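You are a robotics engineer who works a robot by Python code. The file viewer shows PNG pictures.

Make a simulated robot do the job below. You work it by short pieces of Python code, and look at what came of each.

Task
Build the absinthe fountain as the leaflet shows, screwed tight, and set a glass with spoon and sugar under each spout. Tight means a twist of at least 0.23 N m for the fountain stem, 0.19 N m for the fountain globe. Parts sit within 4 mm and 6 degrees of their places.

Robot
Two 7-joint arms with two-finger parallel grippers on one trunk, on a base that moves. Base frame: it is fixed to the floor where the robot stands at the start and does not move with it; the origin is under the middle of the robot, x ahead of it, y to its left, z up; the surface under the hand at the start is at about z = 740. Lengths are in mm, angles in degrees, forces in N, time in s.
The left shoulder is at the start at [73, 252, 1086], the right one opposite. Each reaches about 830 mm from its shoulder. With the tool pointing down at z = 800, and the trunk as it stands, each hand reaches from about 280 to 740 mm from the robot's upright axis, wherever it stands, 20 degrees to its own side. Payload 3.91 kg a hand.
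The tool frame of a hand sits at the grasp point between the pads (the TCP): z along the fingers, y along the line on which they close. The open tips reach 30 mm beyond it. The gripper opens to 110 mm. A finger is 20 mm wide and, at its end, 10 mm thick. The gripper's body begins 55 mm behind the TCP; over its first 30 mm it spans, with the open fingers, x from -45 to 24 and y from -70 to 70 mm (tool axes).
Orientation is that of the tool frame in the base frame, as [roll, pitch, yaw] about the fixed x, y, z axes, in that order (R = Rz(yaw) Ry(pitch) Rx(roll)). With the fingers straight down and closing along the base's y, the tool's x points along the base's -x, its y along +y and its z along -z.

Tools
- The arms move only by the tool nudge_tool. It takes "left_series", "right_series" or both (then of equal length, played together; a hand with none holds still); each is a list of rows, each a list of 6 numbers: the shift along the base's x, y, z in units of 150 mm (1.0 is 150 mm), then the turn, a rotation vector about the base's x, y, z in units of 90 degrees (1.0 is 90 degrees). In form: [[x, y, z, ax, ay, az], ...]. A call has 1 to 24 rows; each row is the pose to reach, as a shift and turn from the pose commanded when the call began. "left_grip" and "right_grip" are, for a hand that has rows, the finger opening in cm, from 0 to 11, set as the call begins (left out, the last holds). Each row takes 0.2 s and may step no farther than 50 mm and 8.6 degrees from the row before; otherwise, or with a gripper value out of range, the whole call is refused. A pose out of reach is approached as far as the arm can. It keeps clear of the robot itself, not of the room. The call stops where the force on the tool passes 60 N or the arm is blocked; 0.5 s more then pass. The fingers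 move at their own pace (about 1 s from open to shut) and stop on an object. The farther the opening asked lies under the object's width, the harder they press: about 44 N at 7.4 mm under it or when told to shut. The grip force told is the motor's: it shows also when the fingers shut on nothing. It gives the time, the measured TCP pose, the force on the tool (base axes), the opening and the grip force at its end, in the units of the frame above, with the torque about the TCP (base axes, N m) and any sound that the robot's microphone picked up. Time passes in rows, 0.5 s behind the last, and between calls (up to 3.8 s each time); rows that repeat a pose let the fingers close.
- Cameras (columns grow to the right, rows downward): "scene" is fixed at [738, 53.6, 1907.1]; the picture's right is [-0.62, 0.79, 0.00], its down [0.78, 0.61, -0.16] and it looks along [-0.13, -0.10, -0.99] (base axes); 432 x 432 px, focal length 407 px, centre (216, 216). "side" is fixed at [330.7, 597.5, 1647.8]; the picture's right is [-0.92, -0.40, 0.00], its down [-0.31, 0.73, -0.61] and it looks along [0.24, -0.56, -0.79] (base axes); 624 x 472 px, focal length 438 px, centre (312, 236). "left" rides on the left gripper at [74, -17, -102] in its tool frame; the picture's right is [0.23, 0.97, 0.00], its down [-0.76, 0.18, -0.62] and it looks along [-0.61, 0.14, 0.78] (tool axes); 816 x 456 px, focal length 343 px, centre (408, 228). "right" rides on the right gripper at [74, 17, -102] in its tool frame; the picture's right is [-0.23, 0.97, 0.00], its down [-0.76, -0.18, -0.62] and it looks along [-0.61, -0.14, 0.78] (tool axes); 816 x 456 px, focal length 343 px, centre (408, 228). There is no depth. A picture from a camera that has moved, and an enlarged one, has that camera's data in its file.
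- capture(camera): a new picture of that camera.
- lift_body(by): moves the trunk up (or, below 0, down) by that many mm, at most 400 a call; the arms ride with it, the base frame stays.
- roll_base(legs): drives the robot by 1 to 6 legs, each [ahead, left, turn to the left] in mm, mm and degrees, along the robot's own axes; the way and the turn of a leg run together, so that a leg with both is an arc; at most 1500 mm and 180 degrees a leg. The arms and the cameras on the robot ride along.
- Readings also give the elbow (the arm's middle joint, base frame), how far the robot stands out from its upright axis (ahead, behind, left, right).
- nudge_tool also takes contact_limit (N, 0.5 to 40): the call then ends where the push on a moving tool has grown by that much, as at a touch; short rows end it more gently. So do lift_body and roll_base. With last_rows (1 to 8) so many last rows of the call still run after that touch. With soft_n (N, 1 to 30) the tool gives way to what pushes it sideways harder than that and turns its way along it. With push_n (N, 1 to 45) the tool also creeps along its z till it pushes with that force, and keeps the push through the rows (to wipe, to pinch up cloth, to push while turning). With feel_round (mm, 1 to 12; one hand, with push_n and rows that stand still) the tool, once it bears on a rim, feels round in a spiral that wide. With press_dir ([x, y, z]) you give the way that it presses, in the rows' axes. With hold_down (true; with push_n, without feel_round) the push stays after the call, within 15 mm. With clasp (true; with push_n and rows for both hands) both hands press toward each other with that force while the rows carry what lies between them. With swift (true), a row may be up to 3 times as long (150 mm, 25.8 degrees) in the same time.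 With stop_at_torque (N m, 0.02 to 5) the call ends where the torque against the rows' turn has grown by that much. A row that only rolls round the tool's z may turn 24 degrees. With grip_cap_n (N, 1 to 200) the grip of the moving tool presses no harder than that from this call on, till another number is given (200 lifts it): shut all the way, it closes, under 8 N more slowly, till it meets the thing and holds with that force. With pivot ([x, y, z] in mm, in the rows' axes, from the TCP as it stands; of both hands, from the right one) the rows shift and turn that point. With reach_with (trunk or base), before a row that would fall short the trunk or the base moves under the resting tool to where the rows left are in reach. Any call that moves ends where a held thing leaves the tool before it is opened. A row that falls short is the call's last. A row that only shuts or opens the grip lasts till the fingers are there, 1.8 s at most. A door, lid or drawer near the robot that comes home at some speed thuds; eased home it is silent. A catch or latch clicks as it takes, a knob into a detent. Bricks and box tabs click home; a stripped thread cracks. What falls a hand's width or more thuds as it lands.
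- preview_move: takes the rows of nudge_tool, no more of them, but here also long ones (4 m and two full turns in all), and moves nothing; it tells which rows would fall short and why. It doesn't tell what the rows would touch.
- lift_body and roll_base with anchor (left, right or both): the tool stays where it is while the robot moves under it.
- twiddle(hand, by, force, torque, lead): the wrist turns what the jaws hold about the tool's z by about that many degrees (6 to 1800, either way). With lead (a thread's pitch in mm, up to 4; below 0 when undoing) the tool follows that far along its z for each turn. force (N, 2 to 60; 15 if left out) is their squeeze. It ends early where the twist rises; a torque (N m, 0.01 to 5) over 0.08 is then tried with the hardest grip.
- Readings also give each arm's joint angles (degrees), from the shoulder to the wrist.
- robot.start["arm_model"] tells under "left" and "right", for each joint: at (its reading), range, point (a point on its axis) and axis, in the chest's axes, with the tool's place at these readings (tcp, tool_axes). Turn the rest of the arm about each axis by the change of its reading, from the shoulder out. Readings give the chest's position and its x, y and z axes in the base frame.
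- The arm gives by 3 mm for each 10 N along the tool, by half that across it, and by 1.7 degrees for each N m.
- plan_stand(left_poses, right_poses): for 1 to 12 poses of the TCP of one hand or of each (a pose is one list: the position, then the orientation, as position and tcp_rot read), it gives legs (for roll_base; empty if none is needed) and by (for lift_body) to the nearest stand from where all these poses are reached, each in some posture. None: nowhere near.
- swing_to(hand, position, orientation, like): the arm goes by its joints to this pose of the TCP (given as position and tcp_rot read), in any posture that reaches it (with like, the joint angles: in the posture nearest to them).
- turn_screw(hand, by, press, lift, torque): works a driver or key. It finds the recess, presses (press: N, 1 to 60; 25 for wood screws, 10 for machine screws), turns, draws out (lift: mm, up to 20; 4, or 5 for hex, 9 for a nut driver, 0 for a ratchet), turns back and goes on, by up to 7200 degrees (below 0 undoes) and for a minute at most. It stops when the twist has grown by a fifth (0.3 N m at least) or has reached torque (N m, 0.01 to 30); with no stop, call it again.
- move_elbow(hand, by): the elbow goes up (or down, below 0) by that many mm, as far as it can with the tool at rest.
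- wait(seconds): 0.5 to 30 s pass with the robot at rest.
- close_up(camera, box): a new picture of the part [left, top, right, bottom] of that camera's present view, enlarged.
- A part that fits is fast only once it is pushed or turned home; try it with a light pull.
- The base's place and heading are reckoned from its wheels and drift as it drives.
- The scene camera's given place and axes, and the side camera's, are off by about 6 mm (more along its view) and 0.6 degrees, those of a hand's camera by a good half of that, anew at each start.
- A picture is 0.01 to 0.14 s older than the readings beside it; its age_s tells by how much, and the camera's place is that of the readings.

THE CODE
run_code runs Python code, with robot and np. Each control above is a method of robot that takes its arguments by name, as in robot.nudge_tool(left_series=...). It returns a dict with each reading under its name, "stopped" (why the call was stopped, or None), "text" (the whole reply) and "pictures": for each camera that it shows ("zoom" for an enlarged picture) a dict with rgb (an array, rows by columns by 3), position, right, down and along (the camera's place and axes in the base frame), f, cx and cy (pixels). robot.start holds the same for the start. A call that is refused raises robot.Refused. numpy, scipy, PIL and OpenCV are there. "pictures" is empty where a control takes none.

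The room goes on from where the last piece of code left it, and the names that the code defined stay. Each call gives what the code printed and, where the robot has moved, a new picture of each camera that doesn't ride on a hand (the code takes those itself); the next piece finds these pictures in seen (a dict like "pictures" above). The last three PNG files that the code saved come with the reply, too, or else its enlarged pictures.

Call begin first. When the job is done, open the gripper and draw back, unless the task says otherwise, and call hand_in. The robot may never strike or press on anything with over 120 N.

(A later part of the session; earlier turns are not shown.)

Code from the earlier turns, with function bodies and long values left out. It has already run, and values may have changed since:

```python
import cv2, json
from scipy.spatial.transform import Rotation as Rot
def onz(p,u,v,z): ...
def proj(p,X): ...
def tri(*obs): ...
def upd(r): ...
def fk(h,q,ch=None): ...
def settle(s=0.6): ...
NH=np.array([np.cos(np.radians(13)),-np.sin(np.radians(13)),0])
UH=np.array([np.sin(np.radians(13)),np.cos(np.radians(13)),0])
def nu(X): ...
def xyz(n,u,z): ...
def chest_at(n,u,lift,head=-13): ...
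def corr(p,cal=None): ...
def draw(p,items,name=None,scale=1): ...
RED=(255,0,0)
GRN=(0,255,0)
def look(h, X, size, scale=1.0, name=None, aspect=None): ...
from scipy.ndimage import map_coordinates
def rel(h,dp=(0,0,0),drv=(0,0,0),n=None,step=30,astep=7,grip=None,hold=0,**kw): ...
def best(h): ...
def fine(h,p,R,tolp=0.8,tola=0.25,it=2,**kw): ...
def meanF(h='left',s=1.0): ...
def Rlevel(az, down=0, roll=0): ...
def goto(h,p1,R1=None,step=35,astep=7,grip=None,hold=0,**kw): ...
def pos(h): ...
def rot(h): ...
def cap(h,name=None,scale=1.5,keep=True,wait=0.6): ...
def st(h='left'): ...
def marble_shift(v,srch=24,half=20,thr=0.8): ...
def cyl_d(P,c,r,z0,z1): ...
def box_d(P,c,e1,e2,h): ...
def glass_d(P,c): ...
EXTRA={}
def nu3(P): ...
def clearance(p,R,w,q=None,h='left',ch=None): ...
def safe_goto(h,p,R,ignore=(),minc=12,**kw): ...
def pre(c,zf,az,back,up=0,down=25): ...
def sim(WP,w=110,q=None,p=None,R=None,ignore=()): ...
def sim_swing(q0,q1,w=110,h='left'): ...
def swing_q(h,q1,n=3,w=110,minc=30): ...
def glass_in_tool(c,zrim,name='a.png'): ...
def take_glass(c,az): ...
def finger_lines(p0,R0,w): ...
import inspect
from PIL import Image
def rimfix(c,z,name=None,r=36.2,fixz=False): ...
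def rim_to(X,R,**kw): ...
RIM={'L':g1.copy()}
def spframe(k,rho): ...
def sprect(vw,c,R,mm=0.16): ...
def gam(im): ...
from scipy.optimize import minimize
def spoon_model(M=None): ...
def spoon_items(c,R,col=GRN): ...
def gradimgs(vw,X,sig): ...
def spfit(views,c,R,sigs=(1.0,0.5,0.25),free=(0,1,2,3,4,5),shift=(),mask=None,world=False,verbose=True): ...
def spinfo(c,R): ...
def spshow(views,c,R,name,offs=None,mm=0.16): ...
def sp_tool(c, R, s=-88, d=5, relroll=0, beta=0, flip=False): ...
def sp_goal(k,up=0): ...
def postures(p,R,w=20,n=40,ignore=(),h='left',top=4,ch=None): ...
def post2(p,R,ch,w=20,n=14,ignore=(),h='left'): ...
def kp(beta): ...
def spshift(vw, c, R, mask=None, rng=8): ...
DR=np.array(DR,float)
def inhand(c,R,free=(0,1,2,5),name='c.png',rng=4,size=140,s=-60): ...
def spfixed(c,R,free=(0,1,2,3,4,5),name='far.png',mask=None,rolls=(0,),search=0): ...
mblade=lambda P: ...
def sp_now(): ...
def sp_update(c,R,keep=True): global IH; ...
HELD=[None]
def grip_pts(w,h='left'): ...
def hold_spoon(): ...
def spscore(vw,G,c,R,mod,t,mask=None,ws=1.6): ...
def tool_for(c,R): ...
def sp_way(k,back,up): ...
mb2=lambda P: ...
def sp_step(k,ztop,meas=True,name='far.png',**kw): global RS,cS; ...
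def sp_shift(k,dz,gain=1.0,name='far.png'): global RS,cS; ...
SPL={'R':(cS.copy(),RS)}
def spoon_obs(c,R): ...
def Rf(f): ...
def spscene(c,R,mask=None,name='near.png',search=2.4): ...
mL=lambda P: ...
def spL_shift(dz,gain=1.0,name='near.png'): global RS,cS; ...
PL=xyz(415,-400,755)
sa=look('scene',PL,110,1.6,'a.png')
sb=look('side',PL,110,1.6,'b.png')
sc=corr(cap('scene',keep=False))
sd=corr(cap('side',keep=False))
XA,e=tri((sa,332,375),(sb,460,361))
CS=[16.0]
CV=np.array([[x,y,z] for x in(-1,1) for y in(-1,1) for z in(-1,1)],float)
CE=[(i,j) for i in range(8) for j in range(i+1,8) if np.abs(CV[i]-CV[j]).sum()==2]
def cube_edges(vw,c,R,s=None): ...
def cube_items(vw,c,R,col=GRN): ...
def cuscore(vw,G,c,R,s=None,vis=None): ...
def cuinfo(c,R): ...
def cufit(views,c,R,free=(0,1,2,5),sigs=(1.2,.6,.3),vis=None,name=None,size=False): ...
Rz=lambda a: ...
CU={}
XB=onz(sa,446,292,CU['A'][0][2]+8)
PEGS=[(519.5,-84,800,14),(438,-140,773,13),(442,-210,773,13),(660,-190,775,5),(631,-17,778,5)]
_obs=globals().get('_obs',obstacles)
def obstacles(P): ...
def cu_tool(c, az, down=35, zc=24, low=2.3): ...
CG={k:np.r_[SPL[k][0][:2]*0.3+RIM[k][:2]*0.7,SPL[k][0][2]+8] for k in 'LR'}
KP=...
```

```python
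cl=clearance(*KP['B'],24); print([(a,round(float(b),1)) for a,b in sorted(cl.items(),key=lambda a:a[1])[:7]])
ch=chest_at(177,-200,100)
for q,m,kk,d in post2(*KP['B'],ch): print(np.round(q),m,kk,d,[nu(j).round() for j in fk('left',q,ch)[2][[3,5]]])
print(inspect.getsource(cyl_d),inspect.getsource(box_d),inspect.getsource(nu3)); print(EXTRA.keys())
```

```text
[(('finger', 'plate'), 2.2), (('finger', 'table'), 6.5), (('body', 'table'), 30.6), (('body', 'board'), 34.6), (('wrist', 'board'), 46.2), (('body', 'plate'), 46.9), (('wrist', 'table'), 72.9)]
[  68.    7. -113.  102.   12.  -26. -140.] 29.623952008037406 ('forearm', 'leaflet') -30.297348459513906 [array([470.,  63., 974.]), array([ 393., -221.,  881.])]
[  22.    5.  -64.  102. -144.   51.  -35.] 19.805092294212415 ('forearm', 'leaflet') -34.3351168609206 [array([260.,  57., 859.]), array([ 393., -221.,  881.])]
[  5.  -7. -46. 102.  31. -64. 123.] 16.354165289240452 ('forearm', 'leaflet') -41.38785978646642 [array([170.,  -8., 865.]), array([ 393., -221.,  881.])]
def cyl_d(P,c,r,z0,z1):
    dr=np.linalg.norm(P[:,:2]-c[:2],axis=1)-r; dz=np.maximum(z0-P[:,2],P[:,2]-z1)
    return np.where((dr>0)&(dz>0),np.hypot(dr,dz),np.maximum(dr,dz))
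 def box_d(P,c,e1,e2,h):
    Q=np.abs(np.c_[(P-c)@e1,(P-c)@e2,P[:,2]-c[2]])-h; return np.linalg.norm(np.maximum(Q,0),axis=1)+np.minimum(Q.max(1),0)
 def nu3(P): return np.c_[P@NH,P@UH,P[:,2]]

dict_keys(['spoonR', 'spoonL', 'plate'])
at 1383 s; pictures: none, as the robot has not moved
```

```python
def obstacles(P):
    o=_obs(P); o['board']=np.min([box_d(P,xyz(553,-80,745),NH,UH,np.array([170,185,8]))]+[cyl_d(P,xyz(n,u,0),r,740,z) for n,u,z,r in PEGS],axis=0)
    o['leaflet']=box_d(P,xyz(835,-297,875),NH,UH,np.array([100,215,135]))
    return o
r=upd(robot.roll_base(legs=[[20,-185,0]])); print(r['stopped'], r['robot x, y, heading'], nu(np.r_[r['robot x, y, heading'][:2],0])); settle(); st('left'); st('right')
r=upd(robot.lift_body(by=-50)); print(r['stopped'], r['trunk travel left (down, up)'], r['chest position']); settle(); st('left'); st('right')
```

```text
None [141.9, -265.9, -13.1] [ 198.1 -227.2    0. ]
left nu [542.1, 372.8, 930.0] [164.7, -0.3, 168.5] F [0.1, 1.1, -0.2] T [0.0, 0.01, -0.01] w 35.4 gf 0.1 q [23.1, 80.8, -29.7, 95.9, 64.0, -79.7, 15.2] elb [248.0, 353.0, 1193.0]
right nu [507.0, -666.3, 1179.5] [-171.8, -10.6, 129.4] F [0.4, -0.4, 0.2] T [0.03, -0.02, -0.01] w 109.8 gf 0.1 q [121.6, 80.6, -95.4, 112.8, -71.8, 115.1, -107.0] elb [286.0, -801.0, 1283.0]
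None [-457.0, 58.0] [165.7, -271.2, 1208.2]
left nu [542.1, 372.4, 879.6] [164.8, -0.3, 168.5] F [-0.5, -0.1, -0.1] T [-0.04, 0.01, -0.02] w 35.4 gf 0.1 q [27.3, 90.5, -32.9, 101.9, 69.4, -70.5, 20.0] elb [266.0, 357.0, 1191.0]
right nu [506.6, -666.6, 1128.4] [-171.7, -10.7, 129.3] F [0.0, 0.2, 0.2] T [0.01, -0.02, -0.01] w 109.8 gf 0.1 q [152.7, 85.0, -115.0, 118.8, -69.4, 115.2, -105.5] elb [291.0, -808.0, 1233.0]
at 1388 s; pictures: scene, side
```

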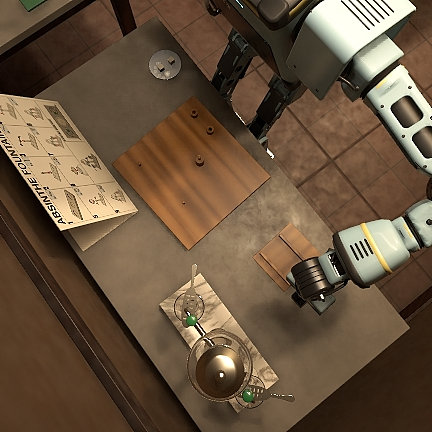

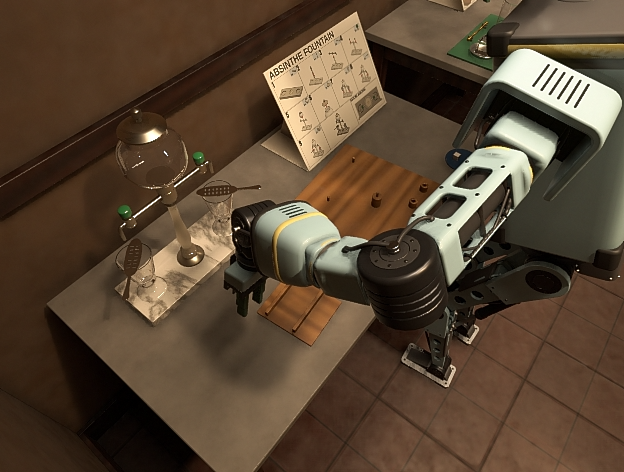

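```python
def back(P,b,up=0):
    p,R=P; d=R.apply([0,0,1]); d[2]=0; d/=np.linalg.norm(d); return p-d*b+[0,0,up],R
toPlate=[(xyz(545,200,885),Rlevel(-135,80)),(xyz(540,0,885),Rlevel(-110,60)),(xyz(480,-220,860),Rlevel(-106,40)),back(KP['A'],30,45)]
p,R,q=sim(toPlate+[KP['A']],w=26)
print('-- to L'); toF=[back(KP['A'],10,50),(xyz(520,-220,850),Rlevel(-95,35)),(xyz(620,-20,880),Rlevel(-60,35)),(xyz(630,200,900),Rlevel(-30,35))]
pL,RL_,qL=sim(toF+[(xyz(650,440,925),Rlevel(-14.75,35)),back(KP['L'],70,14),back(KP['L'],0,14),KP['L']],w=16,q=q,p=p,R=R)
print('-- to R'); sim(toF[:3]+[(xyz(640,150,925),Rlevel(-25,35)),back(KP['R'],110,20),back(KP['R'],0,14),KP['R']],w=16,q=q,p=p,R=R)
```

```text
clear [(('finger', 'rack'), 73), (('forearm', 'globe'), 105), (('wrist', 'globe'), 105)] q [32, 79, -28, 113, 84, -82, 85] mg 31 e 0
    at [545. 200. 885.] elb [ 284.  349. 1130.]
  clear [(('finger', 'board'), 80), (('finger', 'rack'), 81), (('body', 'spoonR'), 105)] q [36, 58, -33, 124, 82, -78, 128] mg 20 e 0
    at [540.   0. 885.] elb [ 321.  300. 1029.]
  clear [(('finger', 'board'), 45), (('body', 'board'), 75), (('finger', 'table'), 93)] q [28, 29, -44, 126, 58, -69, 142] mg 16 e 0
    at [ 480. -220.  860.] elb [307. 166. 906.]
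  clear [(('finger', 'plate'), 47), (('finger', 'table'), 52), (('body', 'board'), 57)] q [17, 7, -49, 114, 41, -66, 134] mg 19 e 0
    at [ 428. -347.  817.] elb [245.  44. 868.]
  clear [(('finger', 'plate'), 2), (('finger', 'table'), 7), (('body', 'table'), 31)] q [16, 3, -50, 102, 40, -60, 127] mg 26 e 0
    at [ 426. -377.  772.] elb [239.  17. 868.]
-- to L
  clear [(('finger', 'plate'), 7), (('finger', 'table'), 12), (('body', 'table'), 36)] q [15, 2, -48, 112, 38, -68, 132] mg 25 e 0
    at [ 427. -367.  822.] elb [236.  15. 868.]
  clear [(('finger', 'plate'), 55), (('finger', 'table'), 59), (('body', 'board'), 60)] q [15, 14, -27, 122, 52, -73, 132] mg 22 e 0
    at [ 520. -220.  850.] elb [246.  92. 874.]
  clear [(('body', 'board'), 55), (('finger', 'board'), 65), (('finger', 'table'), 88)] q [12, 12, 6, 124, 51, -75, 139] mg 18 e 0
    at [620. -20. 880.] elb [228.  98. 876.]
  clear [(('finger', 'spoonR'), 46), (('finger', 'board'), 79), (('finger', 'G1'), 88)] q [14, 12, 35, 118, 51, -78, 142] mg 20 e 0
    at [630. 200. 900.] elb [238. 112. 879.]
  clear [(('finger', 'spoonR'), 71), (('finger', 'spoonL'), 80), (('finger', 'G2'), 84)] q [30, 32, 48, 82, 55, -76, 133] mg 28 e 0
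    at [650. 440. 925.] elb [309. 221. 939.]
  clear [(('finger', 'spoonL'), 27), (('finger', 'G2'), 36), (('finger', 'spout'), 56)] q [43, 36, 41, 67, 51, -72, 130] mg 40 e 0
    at [713. 460. 935.] elb [364. 238. 975.]
  clear [(('finger', 'spout'), 9), (('finger', 'spoonL'), 16), (('finger', 'G2'), 19)] q [58, 37, 33, 49, 47, -65, 125] mg 43 e 0
    at [783. 458. 935.] elb [ 421.  239. 1018.]
  clear [(('finger', 'spoonL'), 2), (('finger', 'G2'), 5), (('finger', 'spout'), 10)] q [58, 36, 34, 47, 46, -64, 123] mg 45 e 0
    at [783. 458. 921.] elb [ 422.  236. 1016.]
-- to R
  clear [(('finger', 'plate'), 7), (('finger', 'table'), 12), (('body', 'table'), 36)] q [15, 2, -48, 112, 38, -68, 132] mg 25 e 0
    at [ 427. -367.  822.] elb [236.  15. 868.]
  clear [(('finger', 'plate'), 55), (('finger', 'table'), 59), (('body', 'board'), 60)] q [15, 14, -27, 122, 52, -73, 132] mg 22 e 0
    at [ 520. -220.  850.] elb [246.  92. 874.]
  clear [(('body', 'board'), 55), (('finger', 'board'), 65), (('finger', 'table'), 88)] q [12, 12, 6, 124, 51, -75, 139] mg 18 e 0
    at [620. -20. 880.] elb [228.  98. 876.]
  clear [(('finger', 'spoonR'), 40), (('finger', 'board'), 81), (('forearm', 'table'), 87)] q [20, 0, 33, 127, 35, -84, 145] mg 16 e 0
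    at [640. 150. 925.] elb [272.  40. 869.]
  clear [(('finger', 'spoonR'), 42), (('forearm', 'board'), 69), (('upper', 'board'), 69)] q [31, -1, 42, 121, 28, -87, 143] mg 17 e 0
    at [664. 220. 941.] elb [334.  39. 881.]
  clear [(('finger', 'spout'), 10), (('finger', 'spoonR'), 16), (('finger', 'G1'), 19)] q [47, -2, 39, 101, 17, -79, 139] mg 21 e 0
    at [774. 217. 935.] elb [415.  31. 916.]
  clear [(('finger', 'spoonR'), 2), (('finger', 'G1'), 5), (('finger', 'spout'), 11)] q [47, -4, 40, 99, 17, -77, 137] mg 19 e 0
    at [774. 217. 921.] elb [415.  23. 916.]
at 1388 s; pictures: none, as the robot has not moved
```

```python
r=rel('left',grip=2.6,hold=2)
for p,R in toPlate:
    safe_goto('left',p,R,step=22,astep=5); st('left')
fine('left',*toPlate[-1]); settle()
def cushift(vw,c,R,rng=8,vis=None):
    G=gradimgs(vw,c,0.7); b=(-1,0)
    for dx in np.arange(-rng,rng+.1,0.8):
        for dy in np.arange(-rng,rng+.1,0.8):
            s=cuscore(vw,G,c+[dx,dy,0],R,vis=vis)
            if s>b[0]: b=(s,np.array([dx,dy,0]))
    return c+b[1]
v=look('left',(CU['A'][0]+CU['B'][0])/2,90,1.5,'c.png')
for k in 'AB':
    c,R=CU[k]; c1=cushift(v,c,R); c1,R1=cufit([v],c1,R,free=(0,1,5),name=k+'.png'); print(k,'hand minus fixed',nu(c1-c))
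```

```text
left nu [543.9, 200.4, 885.0] [179.8, -10.0, -134.9] F [0.9, 0.2, 0.1] T [0.0, -0.03, 0.0] w 25.7 gf 0.2 q [30.7, 78.0, -26.6, 112.8, 83.4, -82.3, 84.5] elb [284.0, 351.0, 1126.0]
goto left err [-2.5 -2.2  2.8] 0.43 None
left nu [542.0, 2.7, 882.2] [-179.8, -30.0, -110.5] F [0.4, 0.0, 0.0] T [0.02, 0.01, -0.01] w 25.7 gf 0.0 q [34.3, 56.4, -30.1, 123.3, 80.5, -80.0, 126.3] elb [316.0, 294.0, 1017.0]
goto left err [ 1.8  3.6 -3.1] 0.4 None
left nu [479.0, -223.9, 863.1] [-179.9, -49.9, -105.7] F [-0.2, -0.2, 1.1] T [0.0, -0.02, -0.01] w 25.7 gf 0.1 q [28.8, 29.0, -45.7, 126.4, 57.3, -68.1, 143.6] elb [312.0, 165.0, 909.0]
left nu [430.7, -345.3, 817.7] [179.8, -55.2, -107.0] F [-0.9, 0.4, 1.0] T [0.04, -0.01, 0.0] w 25.7 gf 0.0 q [24.2, 12.8, -57.2, 113.4, 43.7, -59.2, 141.4] elb [284.0, 75.0, 876.0]
0.441 cube c nu [423.87, -393.68, 752.23] ypr [-20.6, 0.0, 0.0]
A hand minus fixed [-1.4 -0.9  0. ]
0.234 cube c nu [395.76, -386.37, 752.23] ypr [-27.96, 0.0, 0.0]
B hand minus fixed [9.2 5.6 0. ]
at 1406 s; pictures: scene, side, c.png, A.png, B.png
```

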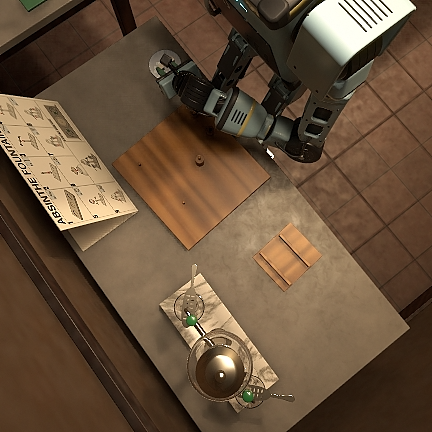

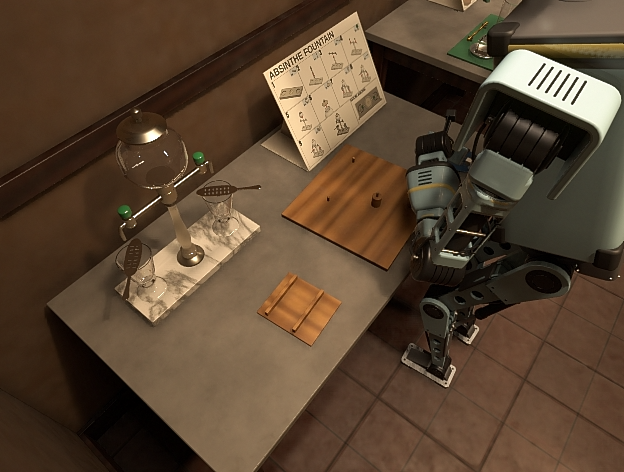

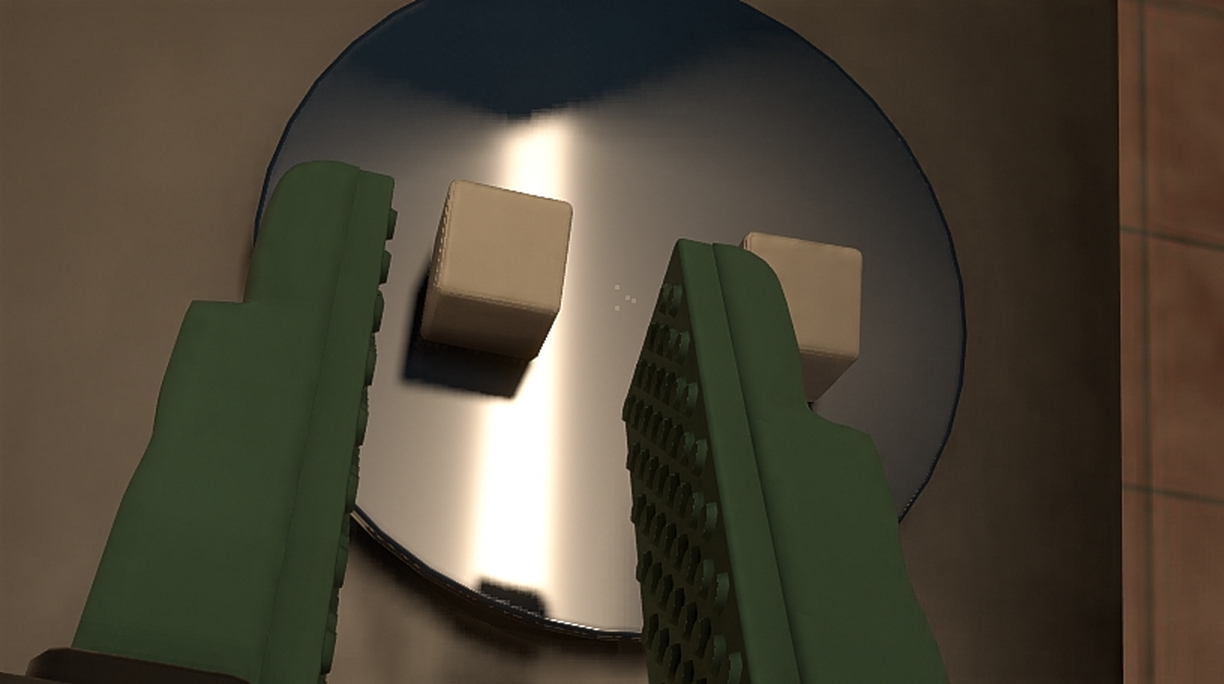

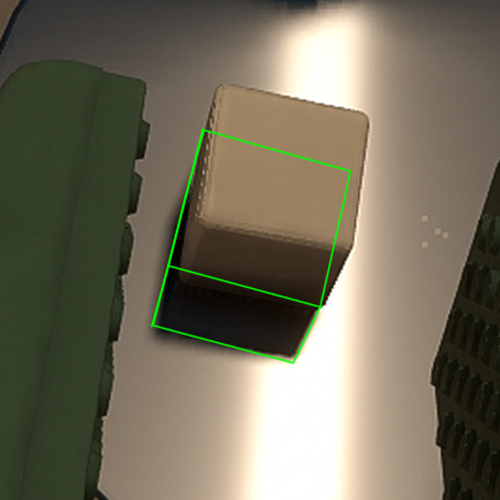

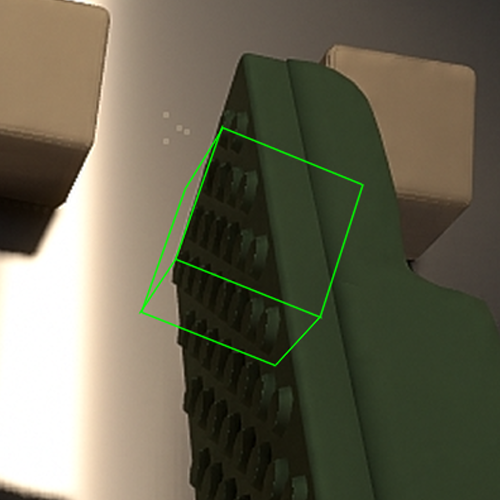

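```python
cA=onz(v,505,244,760.2)-[0,0,8]; print(nu(cA),nu(cA-CU['A'][0]))
cA,RA=cufit([v],cA,CU['A'][1],free=(0,1,5),sigs=(.3,.2),name='A.png'); print('hand minus fixed',nu(cA-CU['A'][0]))
cA3,RA3=cufit([v],cA,RA,free=(0,1,2,5),sigs=(.3,.2)); print(nu(cA3-CU['A'][0]))
cB=onz(v,803,295,760.2)-[0,0,8]; print('B',nu(cB-CU['B'][0]))
tp,tR=best('left'); print(tR.inv().apply(cA-tp))
vs=look('scene',tp,130,1.6); draw(vs,[(x,GRN,'line') for x in [tp+tR.apply([[10,s*12.85,-20],[10,s*12.85,30],[10,s*23,30],[10,s*23,4]]) for s in (1,-1)]],'b.png')
```

```text
[ 422.1 -399.8  752.2] [-3.3 -7.  -0. ]
0.358 cube c nu [421.79, -399.86, 752.2] ypr [-16.86, 0.0, 0.0]
hand minus fixed [-3.5 -7.1 -0. ]
0.43 cube c nu [422.55, -397.17, 757.23] ypr [-18.64, 0.0, 0.0]
[-2.8 -4.4  5. ]
B [-4.  -7.1 -0. ]
[-23.7   3.1  79.7]
at 1407 s; pictures: scene, side, A.png, b.png
```

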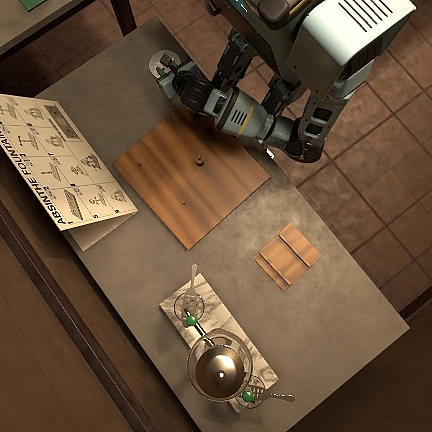

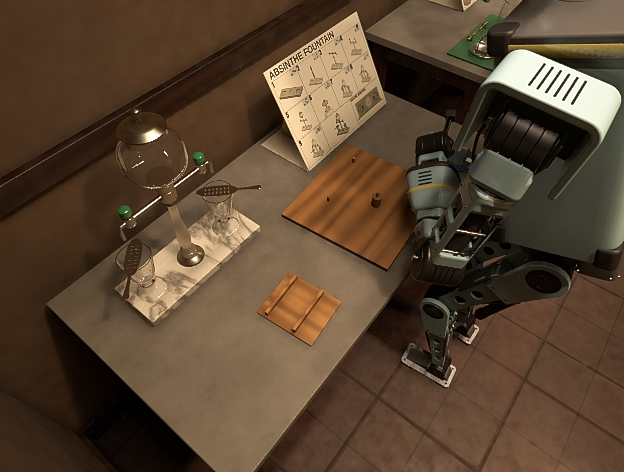

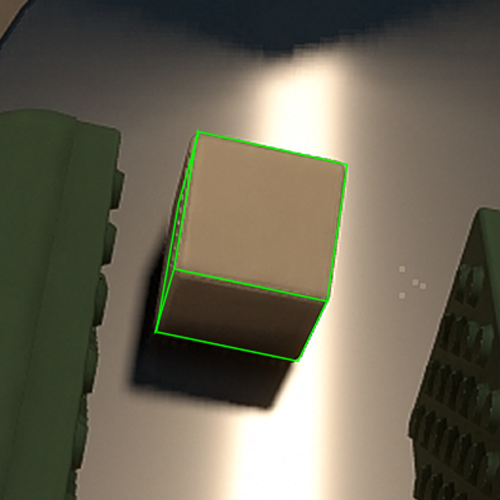

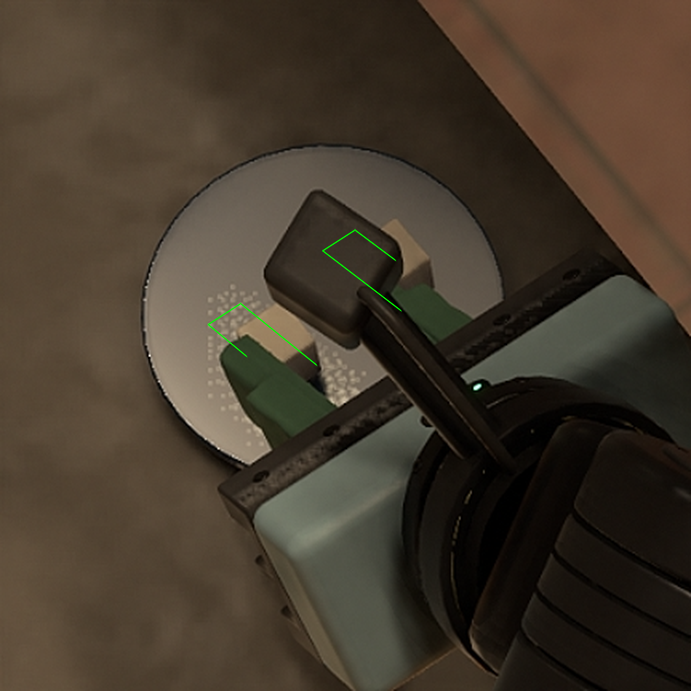

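```python
OFFP=cA-CU['A'][0]
vA0=v; cA0=cA.copy()
P=cu_tool(cA,-107.2); p,R=back(P,6,18); safe_goto('left',p,R,step=10,contact_limit=3,minc=8); fine('left',p,R); settle(); st('left')
v=look('left',cA,60,1.3,'c.png')
c1=cushift(v,cA,RA,rng=2.4); c1,R1=cufit([v],c1,RA,free=(0,1,5),sigs=(.4,.2),name='A.png'); print('vs previous',nu(c1-cA))
X,e=tri((vA0,*proj(vA0,cA0)),(v,*proj(v,c1))); print('tri',nu(X),e)
c3,_=cufit([v],c1,R1,free=(0,1,2),sigs=(.2,))
tp,tR=best('left'); print(tR.inv().apply(c1-tp))
```

```text
left nu [424.4, -377.4, 789.1] [179.7, -55.2, -107.4] F [0.2, 0.4, 0.0] T [0.03, -0.03, 0.02] w 25.7 gf 0.0 q [23.9, 8.0, -59.3, 104.8, 42.2, -55.4, 138.2] elb [284.0, 45.0, 870.0]
0.381 cube c nu [423.56, -399.6, 752.2] ypr [-15.9, 0.0, 0.0]
vs previous [1.8 0.3 0. ]
tri [ 422.8 -399.4  753. ] [0.9, 0.9]
0.433 cube c nu [423.84, -398.25, 755.63] ypr [-15.9, 0.0, 0.0]
[-17.8  -1.1  38.5]
at 1413 s; pictures: scene, side, c.png, A.png
```

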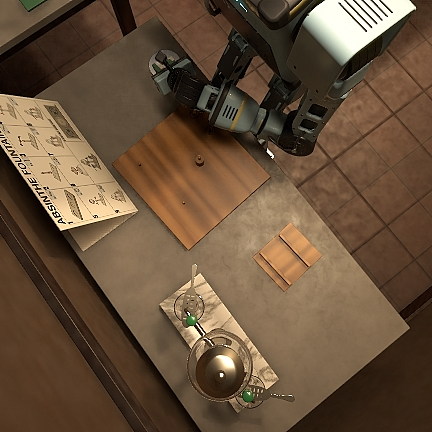

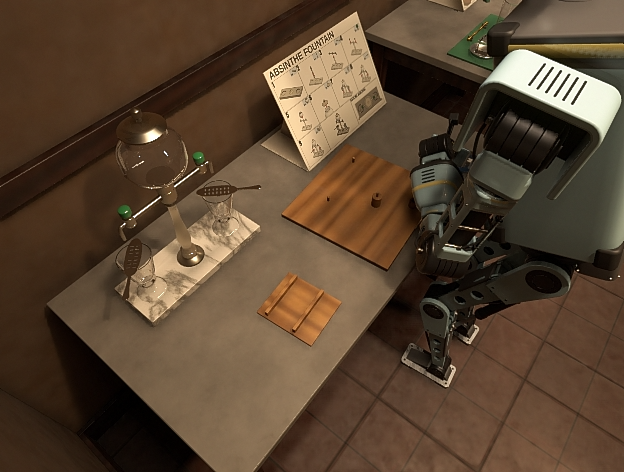

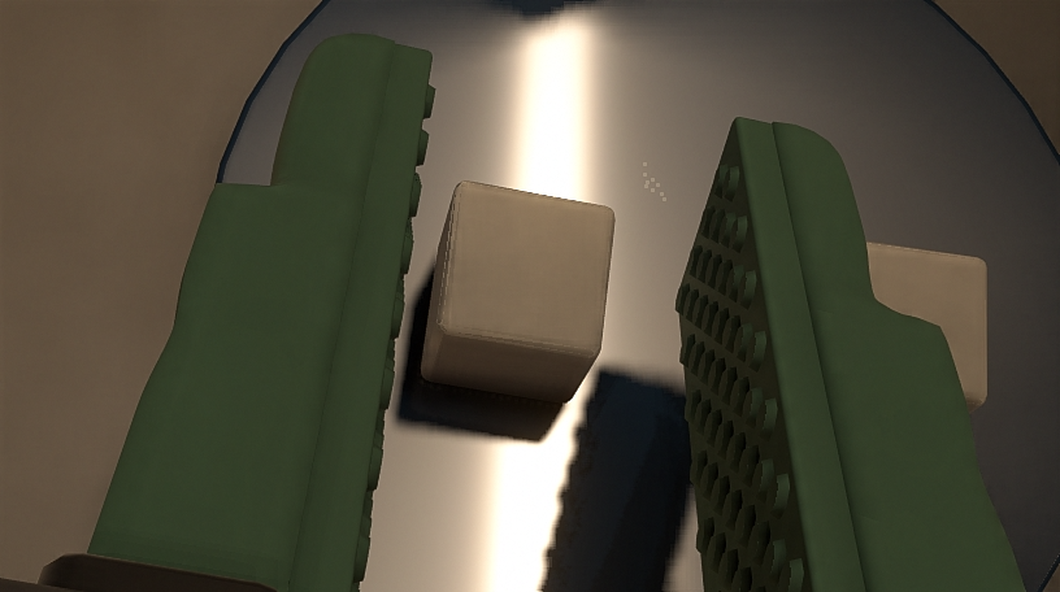

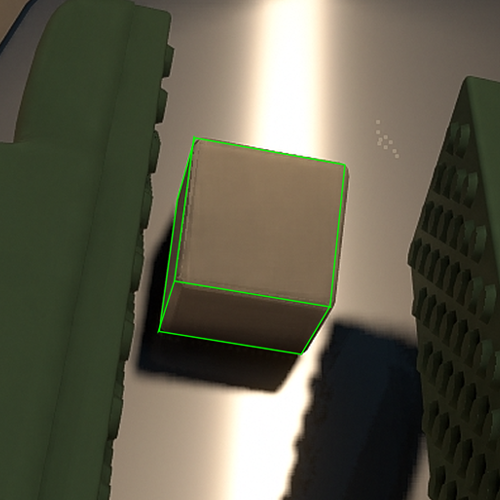

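```python
cA=np.r_[c1[:2],752.6]
P=cu_tool(cA,-106.8,low=5); goto('left',*P,step=3,contact_limit=2.5); settle(); st('left')
r=rel('left',(0,0,-7.5),n=15,contact_limit=2.0); settle(); st('left'); tp,tR=best('left'); print('corner z',(tp+tR.apply([-10,0,30]))[2],meanF('left'))
zt=(tp+tR.apply([-10,0,30]))[2]
r=rel('left',(0,0,2.5),n=2,hold=1); settle(); tp,tR=best('left'); print('corner z',(tp+tR.apply([-10,0,30]))[2],meanF('left'))
v=look('left',cA,60,1.3,'c.png'); c1=cushift(v,cA,R1,rng=2.4); c1,R1=cufit([v],c1,R1,free=(0,1,5),sigs=(.4,.2),name='A.png'); print(tR.inv().apply(c1-tp))
```

```text
left nu [423.7, -387.9, 774.7] [-180.0, -54.8, -106.6] F [0.1, 0.1, 0.5] T [0.01, 0.0, 0.04] w 25.7 gf 0.0 q [23.2, 6.5, -59.6, 101.6, 40.7, -53.4, 137.5] elb [277.0, 35.0, 869.0]
STOP: stopped in row 8 (left hand): the force on the tool changed by as much as was asked; the commanded pose now lies on the row's line, as far along as the tool got
left nu [424.4, -386.1, 773.3] [-179.9, -54.8, -106.6] F [-0.4, 0.0, 0.0] T [-0.02, 0.0, -0.02] w 25.7 gf 0.1 q [23.8, 6.9, -60.3, 101.3, 40.9, -52.6, 138.0] elb [282.0, 38.0, 871.0]
corner z 747.4950986636875 [-0.1 -0.1 -0.1]
corner z 749.9997490703714 [ 0.1  0.3 -0.1]
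0.394 cube c nu [423.43, -398.43, 752.6] ypr [-14.48, 0.0, 0.0]
[-11.5  -1.2  23.4]
at 1424 s; pictures: scene, side, c.png, A.png
```

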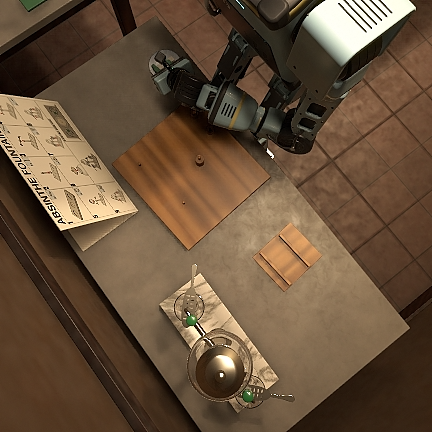

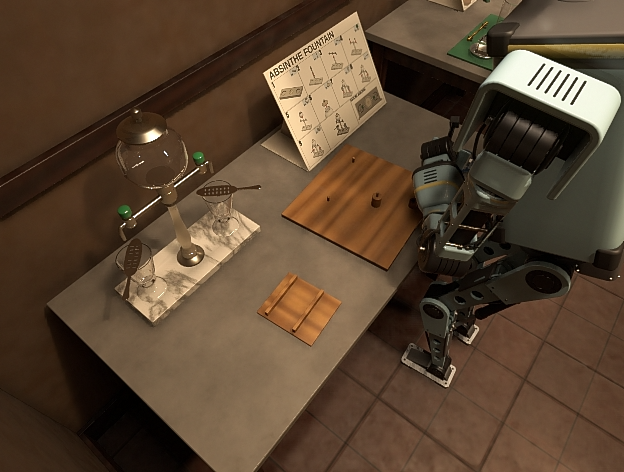

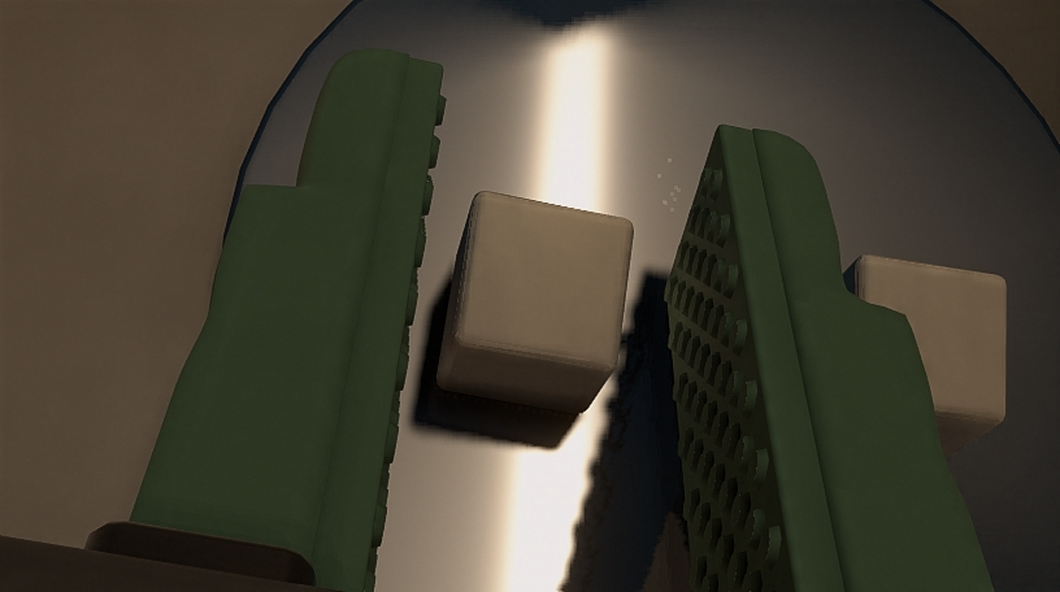

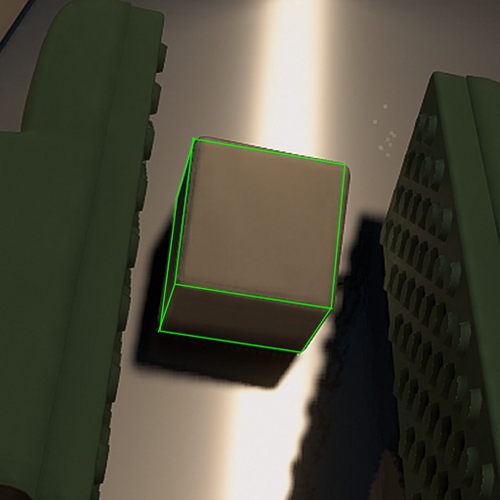

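```python
r=rel('left',rot('left').apply([0,-0.6,0])+[0,0,-0.8],n=2,hold=1); settle()
r=rel('left',grip=0,hold=12,grip_cap_n=6); settle(); st('left'); print(meanF('left'))
tp,tR=best('left'); print('corner z',(tp+tR.apply([-10,0,30]))[2])
cA=np.r_[c1[:2],754]; v=look('left',cA,60,1.3,'b.png'); vg0=v; tg0=(tp,tR)
r=rel('left',(0,0,12),n=4,hold=1); settle(); st('left'); tp1,tR1=best('left')
v=look('left',cA+tp1-tp,60,1.3,'c.png')
```

```text
left nu [423.8, -387.2, 774.2] [-179.9, -54.8, -106.6] F [-0.8, -0.7, -0.8] T [0.01, -0.01, -0.05] w 15.3 gf 5.9 q [23.8, 6.9, -60.2, 101.6, 40.8, -52.8, 138.2] elb [282.0, 37.0, 870.0]
[ 0.  -0.2 -0.1]
corner z 748.6860895804979
left nu [423.8, -386.8, 786.8] [-179.9, -54.8, -106.6] F [0.1, 1.1, -0.5] T [0.0, 0.01, 0.0] w 15.3 gf 6.3 q [23.8, 6.7, -59.9, 103.8, 39.9, -54.9, 139.7] elb [279.0, 37.0, 871.0]
at 1433 s; pictures: scene, side, b.png, c.png
```

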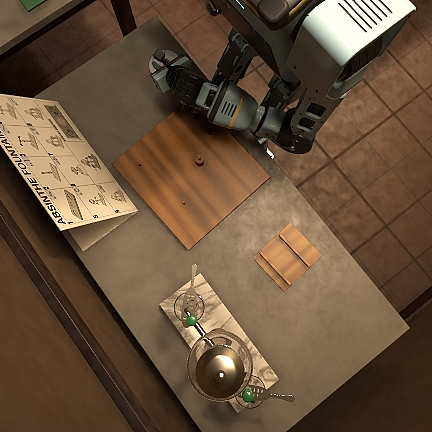

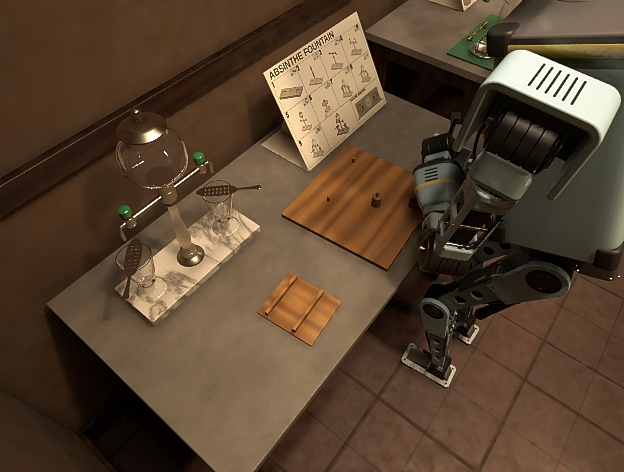

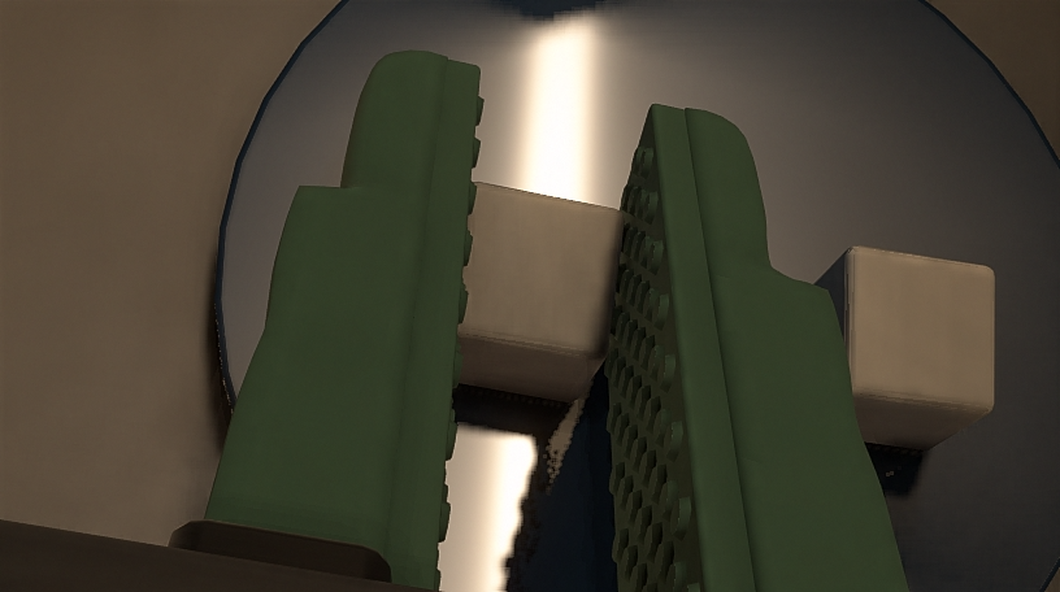

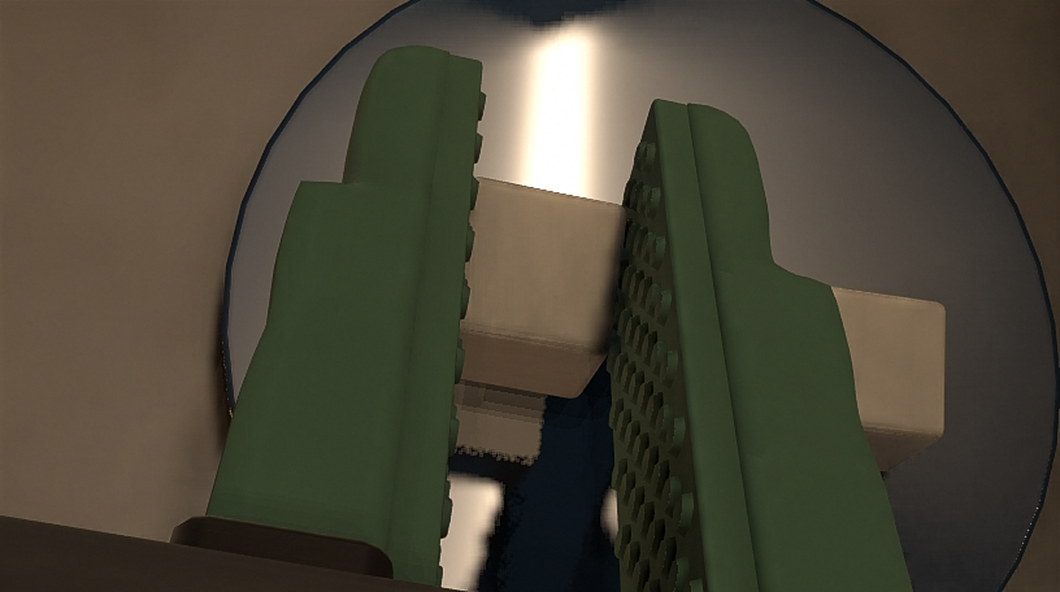

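```python
tp,tR=tg0; CT=tR.inv().apply(cA-tp); CT[1]=0; print('cube in tool',CT); DOWN=90+tR.as_euler('xyz',degrees=True)[1]; print(DOWN)
CRt=Rlevel(0,DOWN).inv()   # cube axes in the tool frame
HELD[0]=CT+CRt.apply(CV*8)
def cu_for(c,az=-14.75): R=Rlevel(az,DOWN); return c-R.apply(CT),R
route=[(pos('left')+[0,0,35]+10*UH,rot('left'))]+toF[1:]+[(xyz(650,440,925),Rlevel(-14.75,35)),back(cu_for(CG['L']),75,12)]
for p,R in route:
    safe_goto('left',p,R,step=18,astep=4,minc=8); st('left')
fine('left',*route[-1]); settle()
v0=corr(cap('left')); v0['corrected']=True; sh=marble_shift(v0,thr=0.6); Image.fromarray(np.asarray(v0['rgb']).astype(np.uint8)).save('c.png')
```

```text
cube in tool [-9.9  0.  21. ]
35.23041733547106
left nu [425.6, -376.0, 820.4] [-179.9, -54.8, -106.6] F [-0.5, -0.3, -0.3] T [0.0, 0.02, -0.01] w 15.3 gf 5.6 q [23.8, 7.6, -58.5, 110.8, 38.8, -60.4, 143.3] elb [280.0, 42.0, 873.0]
left nu [518.9, -220.1, 850.3] [179.6, -54.9, -94.7] F [0.0, 0.1, 0.0] T [-0.01, -0.01, 0.02] w 15.3 gf 5.8 q [24.8, 26.9, -40.8, 121.7, 55.5, -59.8, 143.7] elb [293.0, 159.0, 902.0]
left nu [620.6, -19.4, 881.5] [-179.8, -55.1, -60.3] F [0.3, -0.6, -0.1] T [0.01, 0.03, -0.02] w 15.3 gf 6.0 q [13.9, 41.4, -13.2, 123.8, 56.4, -49.6, 159.6] elb [246.0, 241.0, 945.0]
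left nu [628.6, 198.5, 898.5] [180.0, -55.0, -30.2] F [-0.4, 0.0, 0.1] T [-0.01, 0.0, 0.0] w 15.3 gf 6.0 q [-0.3, 36.5, 22.0, 118.3, 58.8, -53.0, 160.2] elb [180.0, 234.0, 948.0]
left nu [648.2, 442.3, 925.1] [-179.6, -54.9, -14.8] F [0.4, -0.2, 0.2] T [0.02, -0.02, 0.04] w 15.3 gf 5.7 q [10.3, 49.4, 32.7, 82.3, 75.9, -53.4, 143.8] elb [235.0, 288.0, 998.0]
left nu [711.5, 458.7, 935.5] [-179.7, -55.0, -15.2] F [0.8, -0.4, 0.0] T [0.0, 0.0, 0.0] w 15.3 gf 5.5 q [29.2, 52.6, 19.3, 67.3, 76.1, -53.6, 139.5] elb [300.0, 296.0, 1022.0]
marble: n 40 shift [1.7, 8.23, -0.1] mad 0.17
at 1456 s; pictures: scene, side, c.png
```

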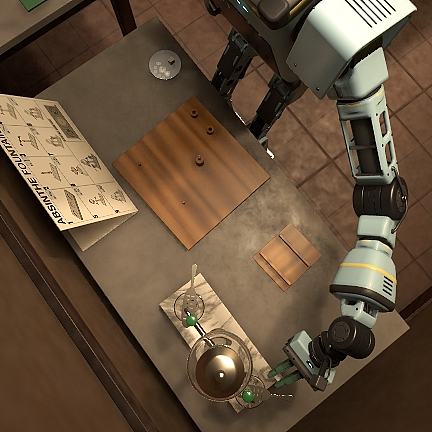

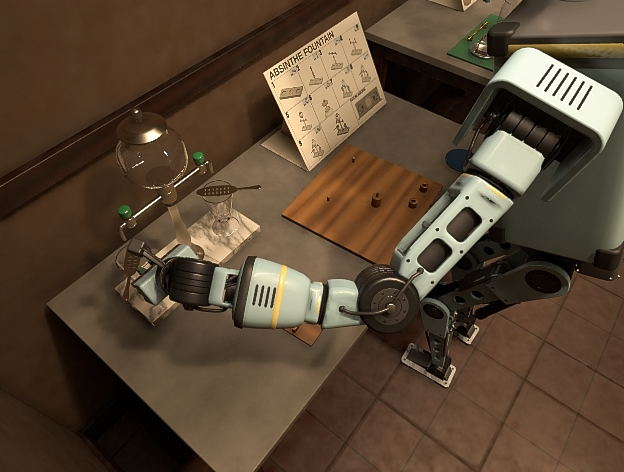

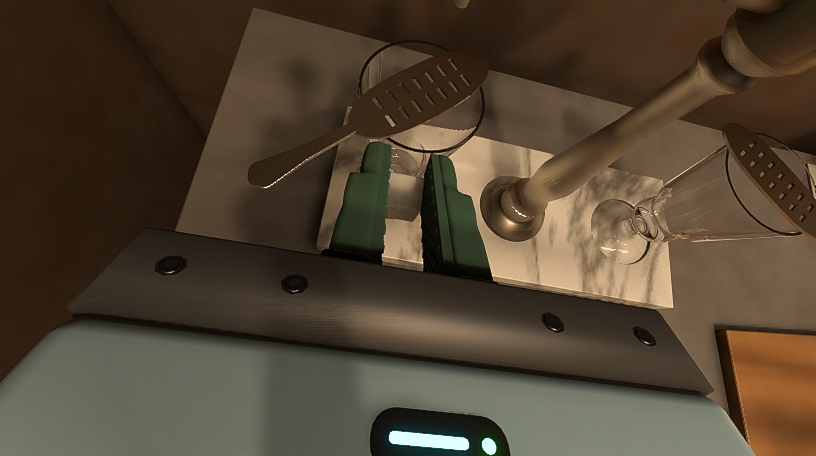

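```python
DR_old=DR.copy(); DR=DR+sh; print(DR); st('left')
def flat(R): return Rz(R.as_euler('ZYX',degrees=True)[0])
def spoon_hand(k,name='a.png',rng=4,mask=None,free=(0,1,2,5)):
    c,R=SPL[k]; R=flat(R); v=look('left',c+R.apply([-20,0,0]),130,1.6); tp,tR=best('left')
    c1=spshift(v,c,R,mask,rng); c1,R1,_=spfit([v],c1,R,free=free,sigs=(.6,.3),mask=mask); print('hand minus fixed',nu(c1-c))
    if name: draw(v,spoon_items(c1,R1)+cube_items(v,tp+tR.apply(CT),tR*CRt,RED),name)
    return c1,R1,v,tp,tR
c1,R1,v1,tp,tR=spoon_hand('L')
cc=tp+tR.apply(CT); V=[look('scene',cc,90,1.5),look('side',cc,90,1.5)]
draw(V[0],cube_items(V[0],cc,tR*CRt),'b.png'); draw(V[1],cube_items(V[1],cc,tR*CRt),'c.png')
```

```text
[-0.3  6.3  0. ]
left nu [712.6, 468.7, 934.1] [179.5, -54.5, -14.1] F [0.1, -0.1, -0.2] T [0.02, -0.01, 0.0] w 15.3 gf 6.0 q [29.8, 52.6, 18.7, 66.8, 75.6, -53.6, 140.2] elb [304.0, 296.0, 1017.0]
spoon c nu [798.17, 459.21, 893.93] head -61.05 pitch 0.0 roll 0.0
   score 0.321 shifts []
hand minus fixed [0.  1.4 0.3]
at 1457 s; pictures: scene, side, a.png, b.png, c.png
```

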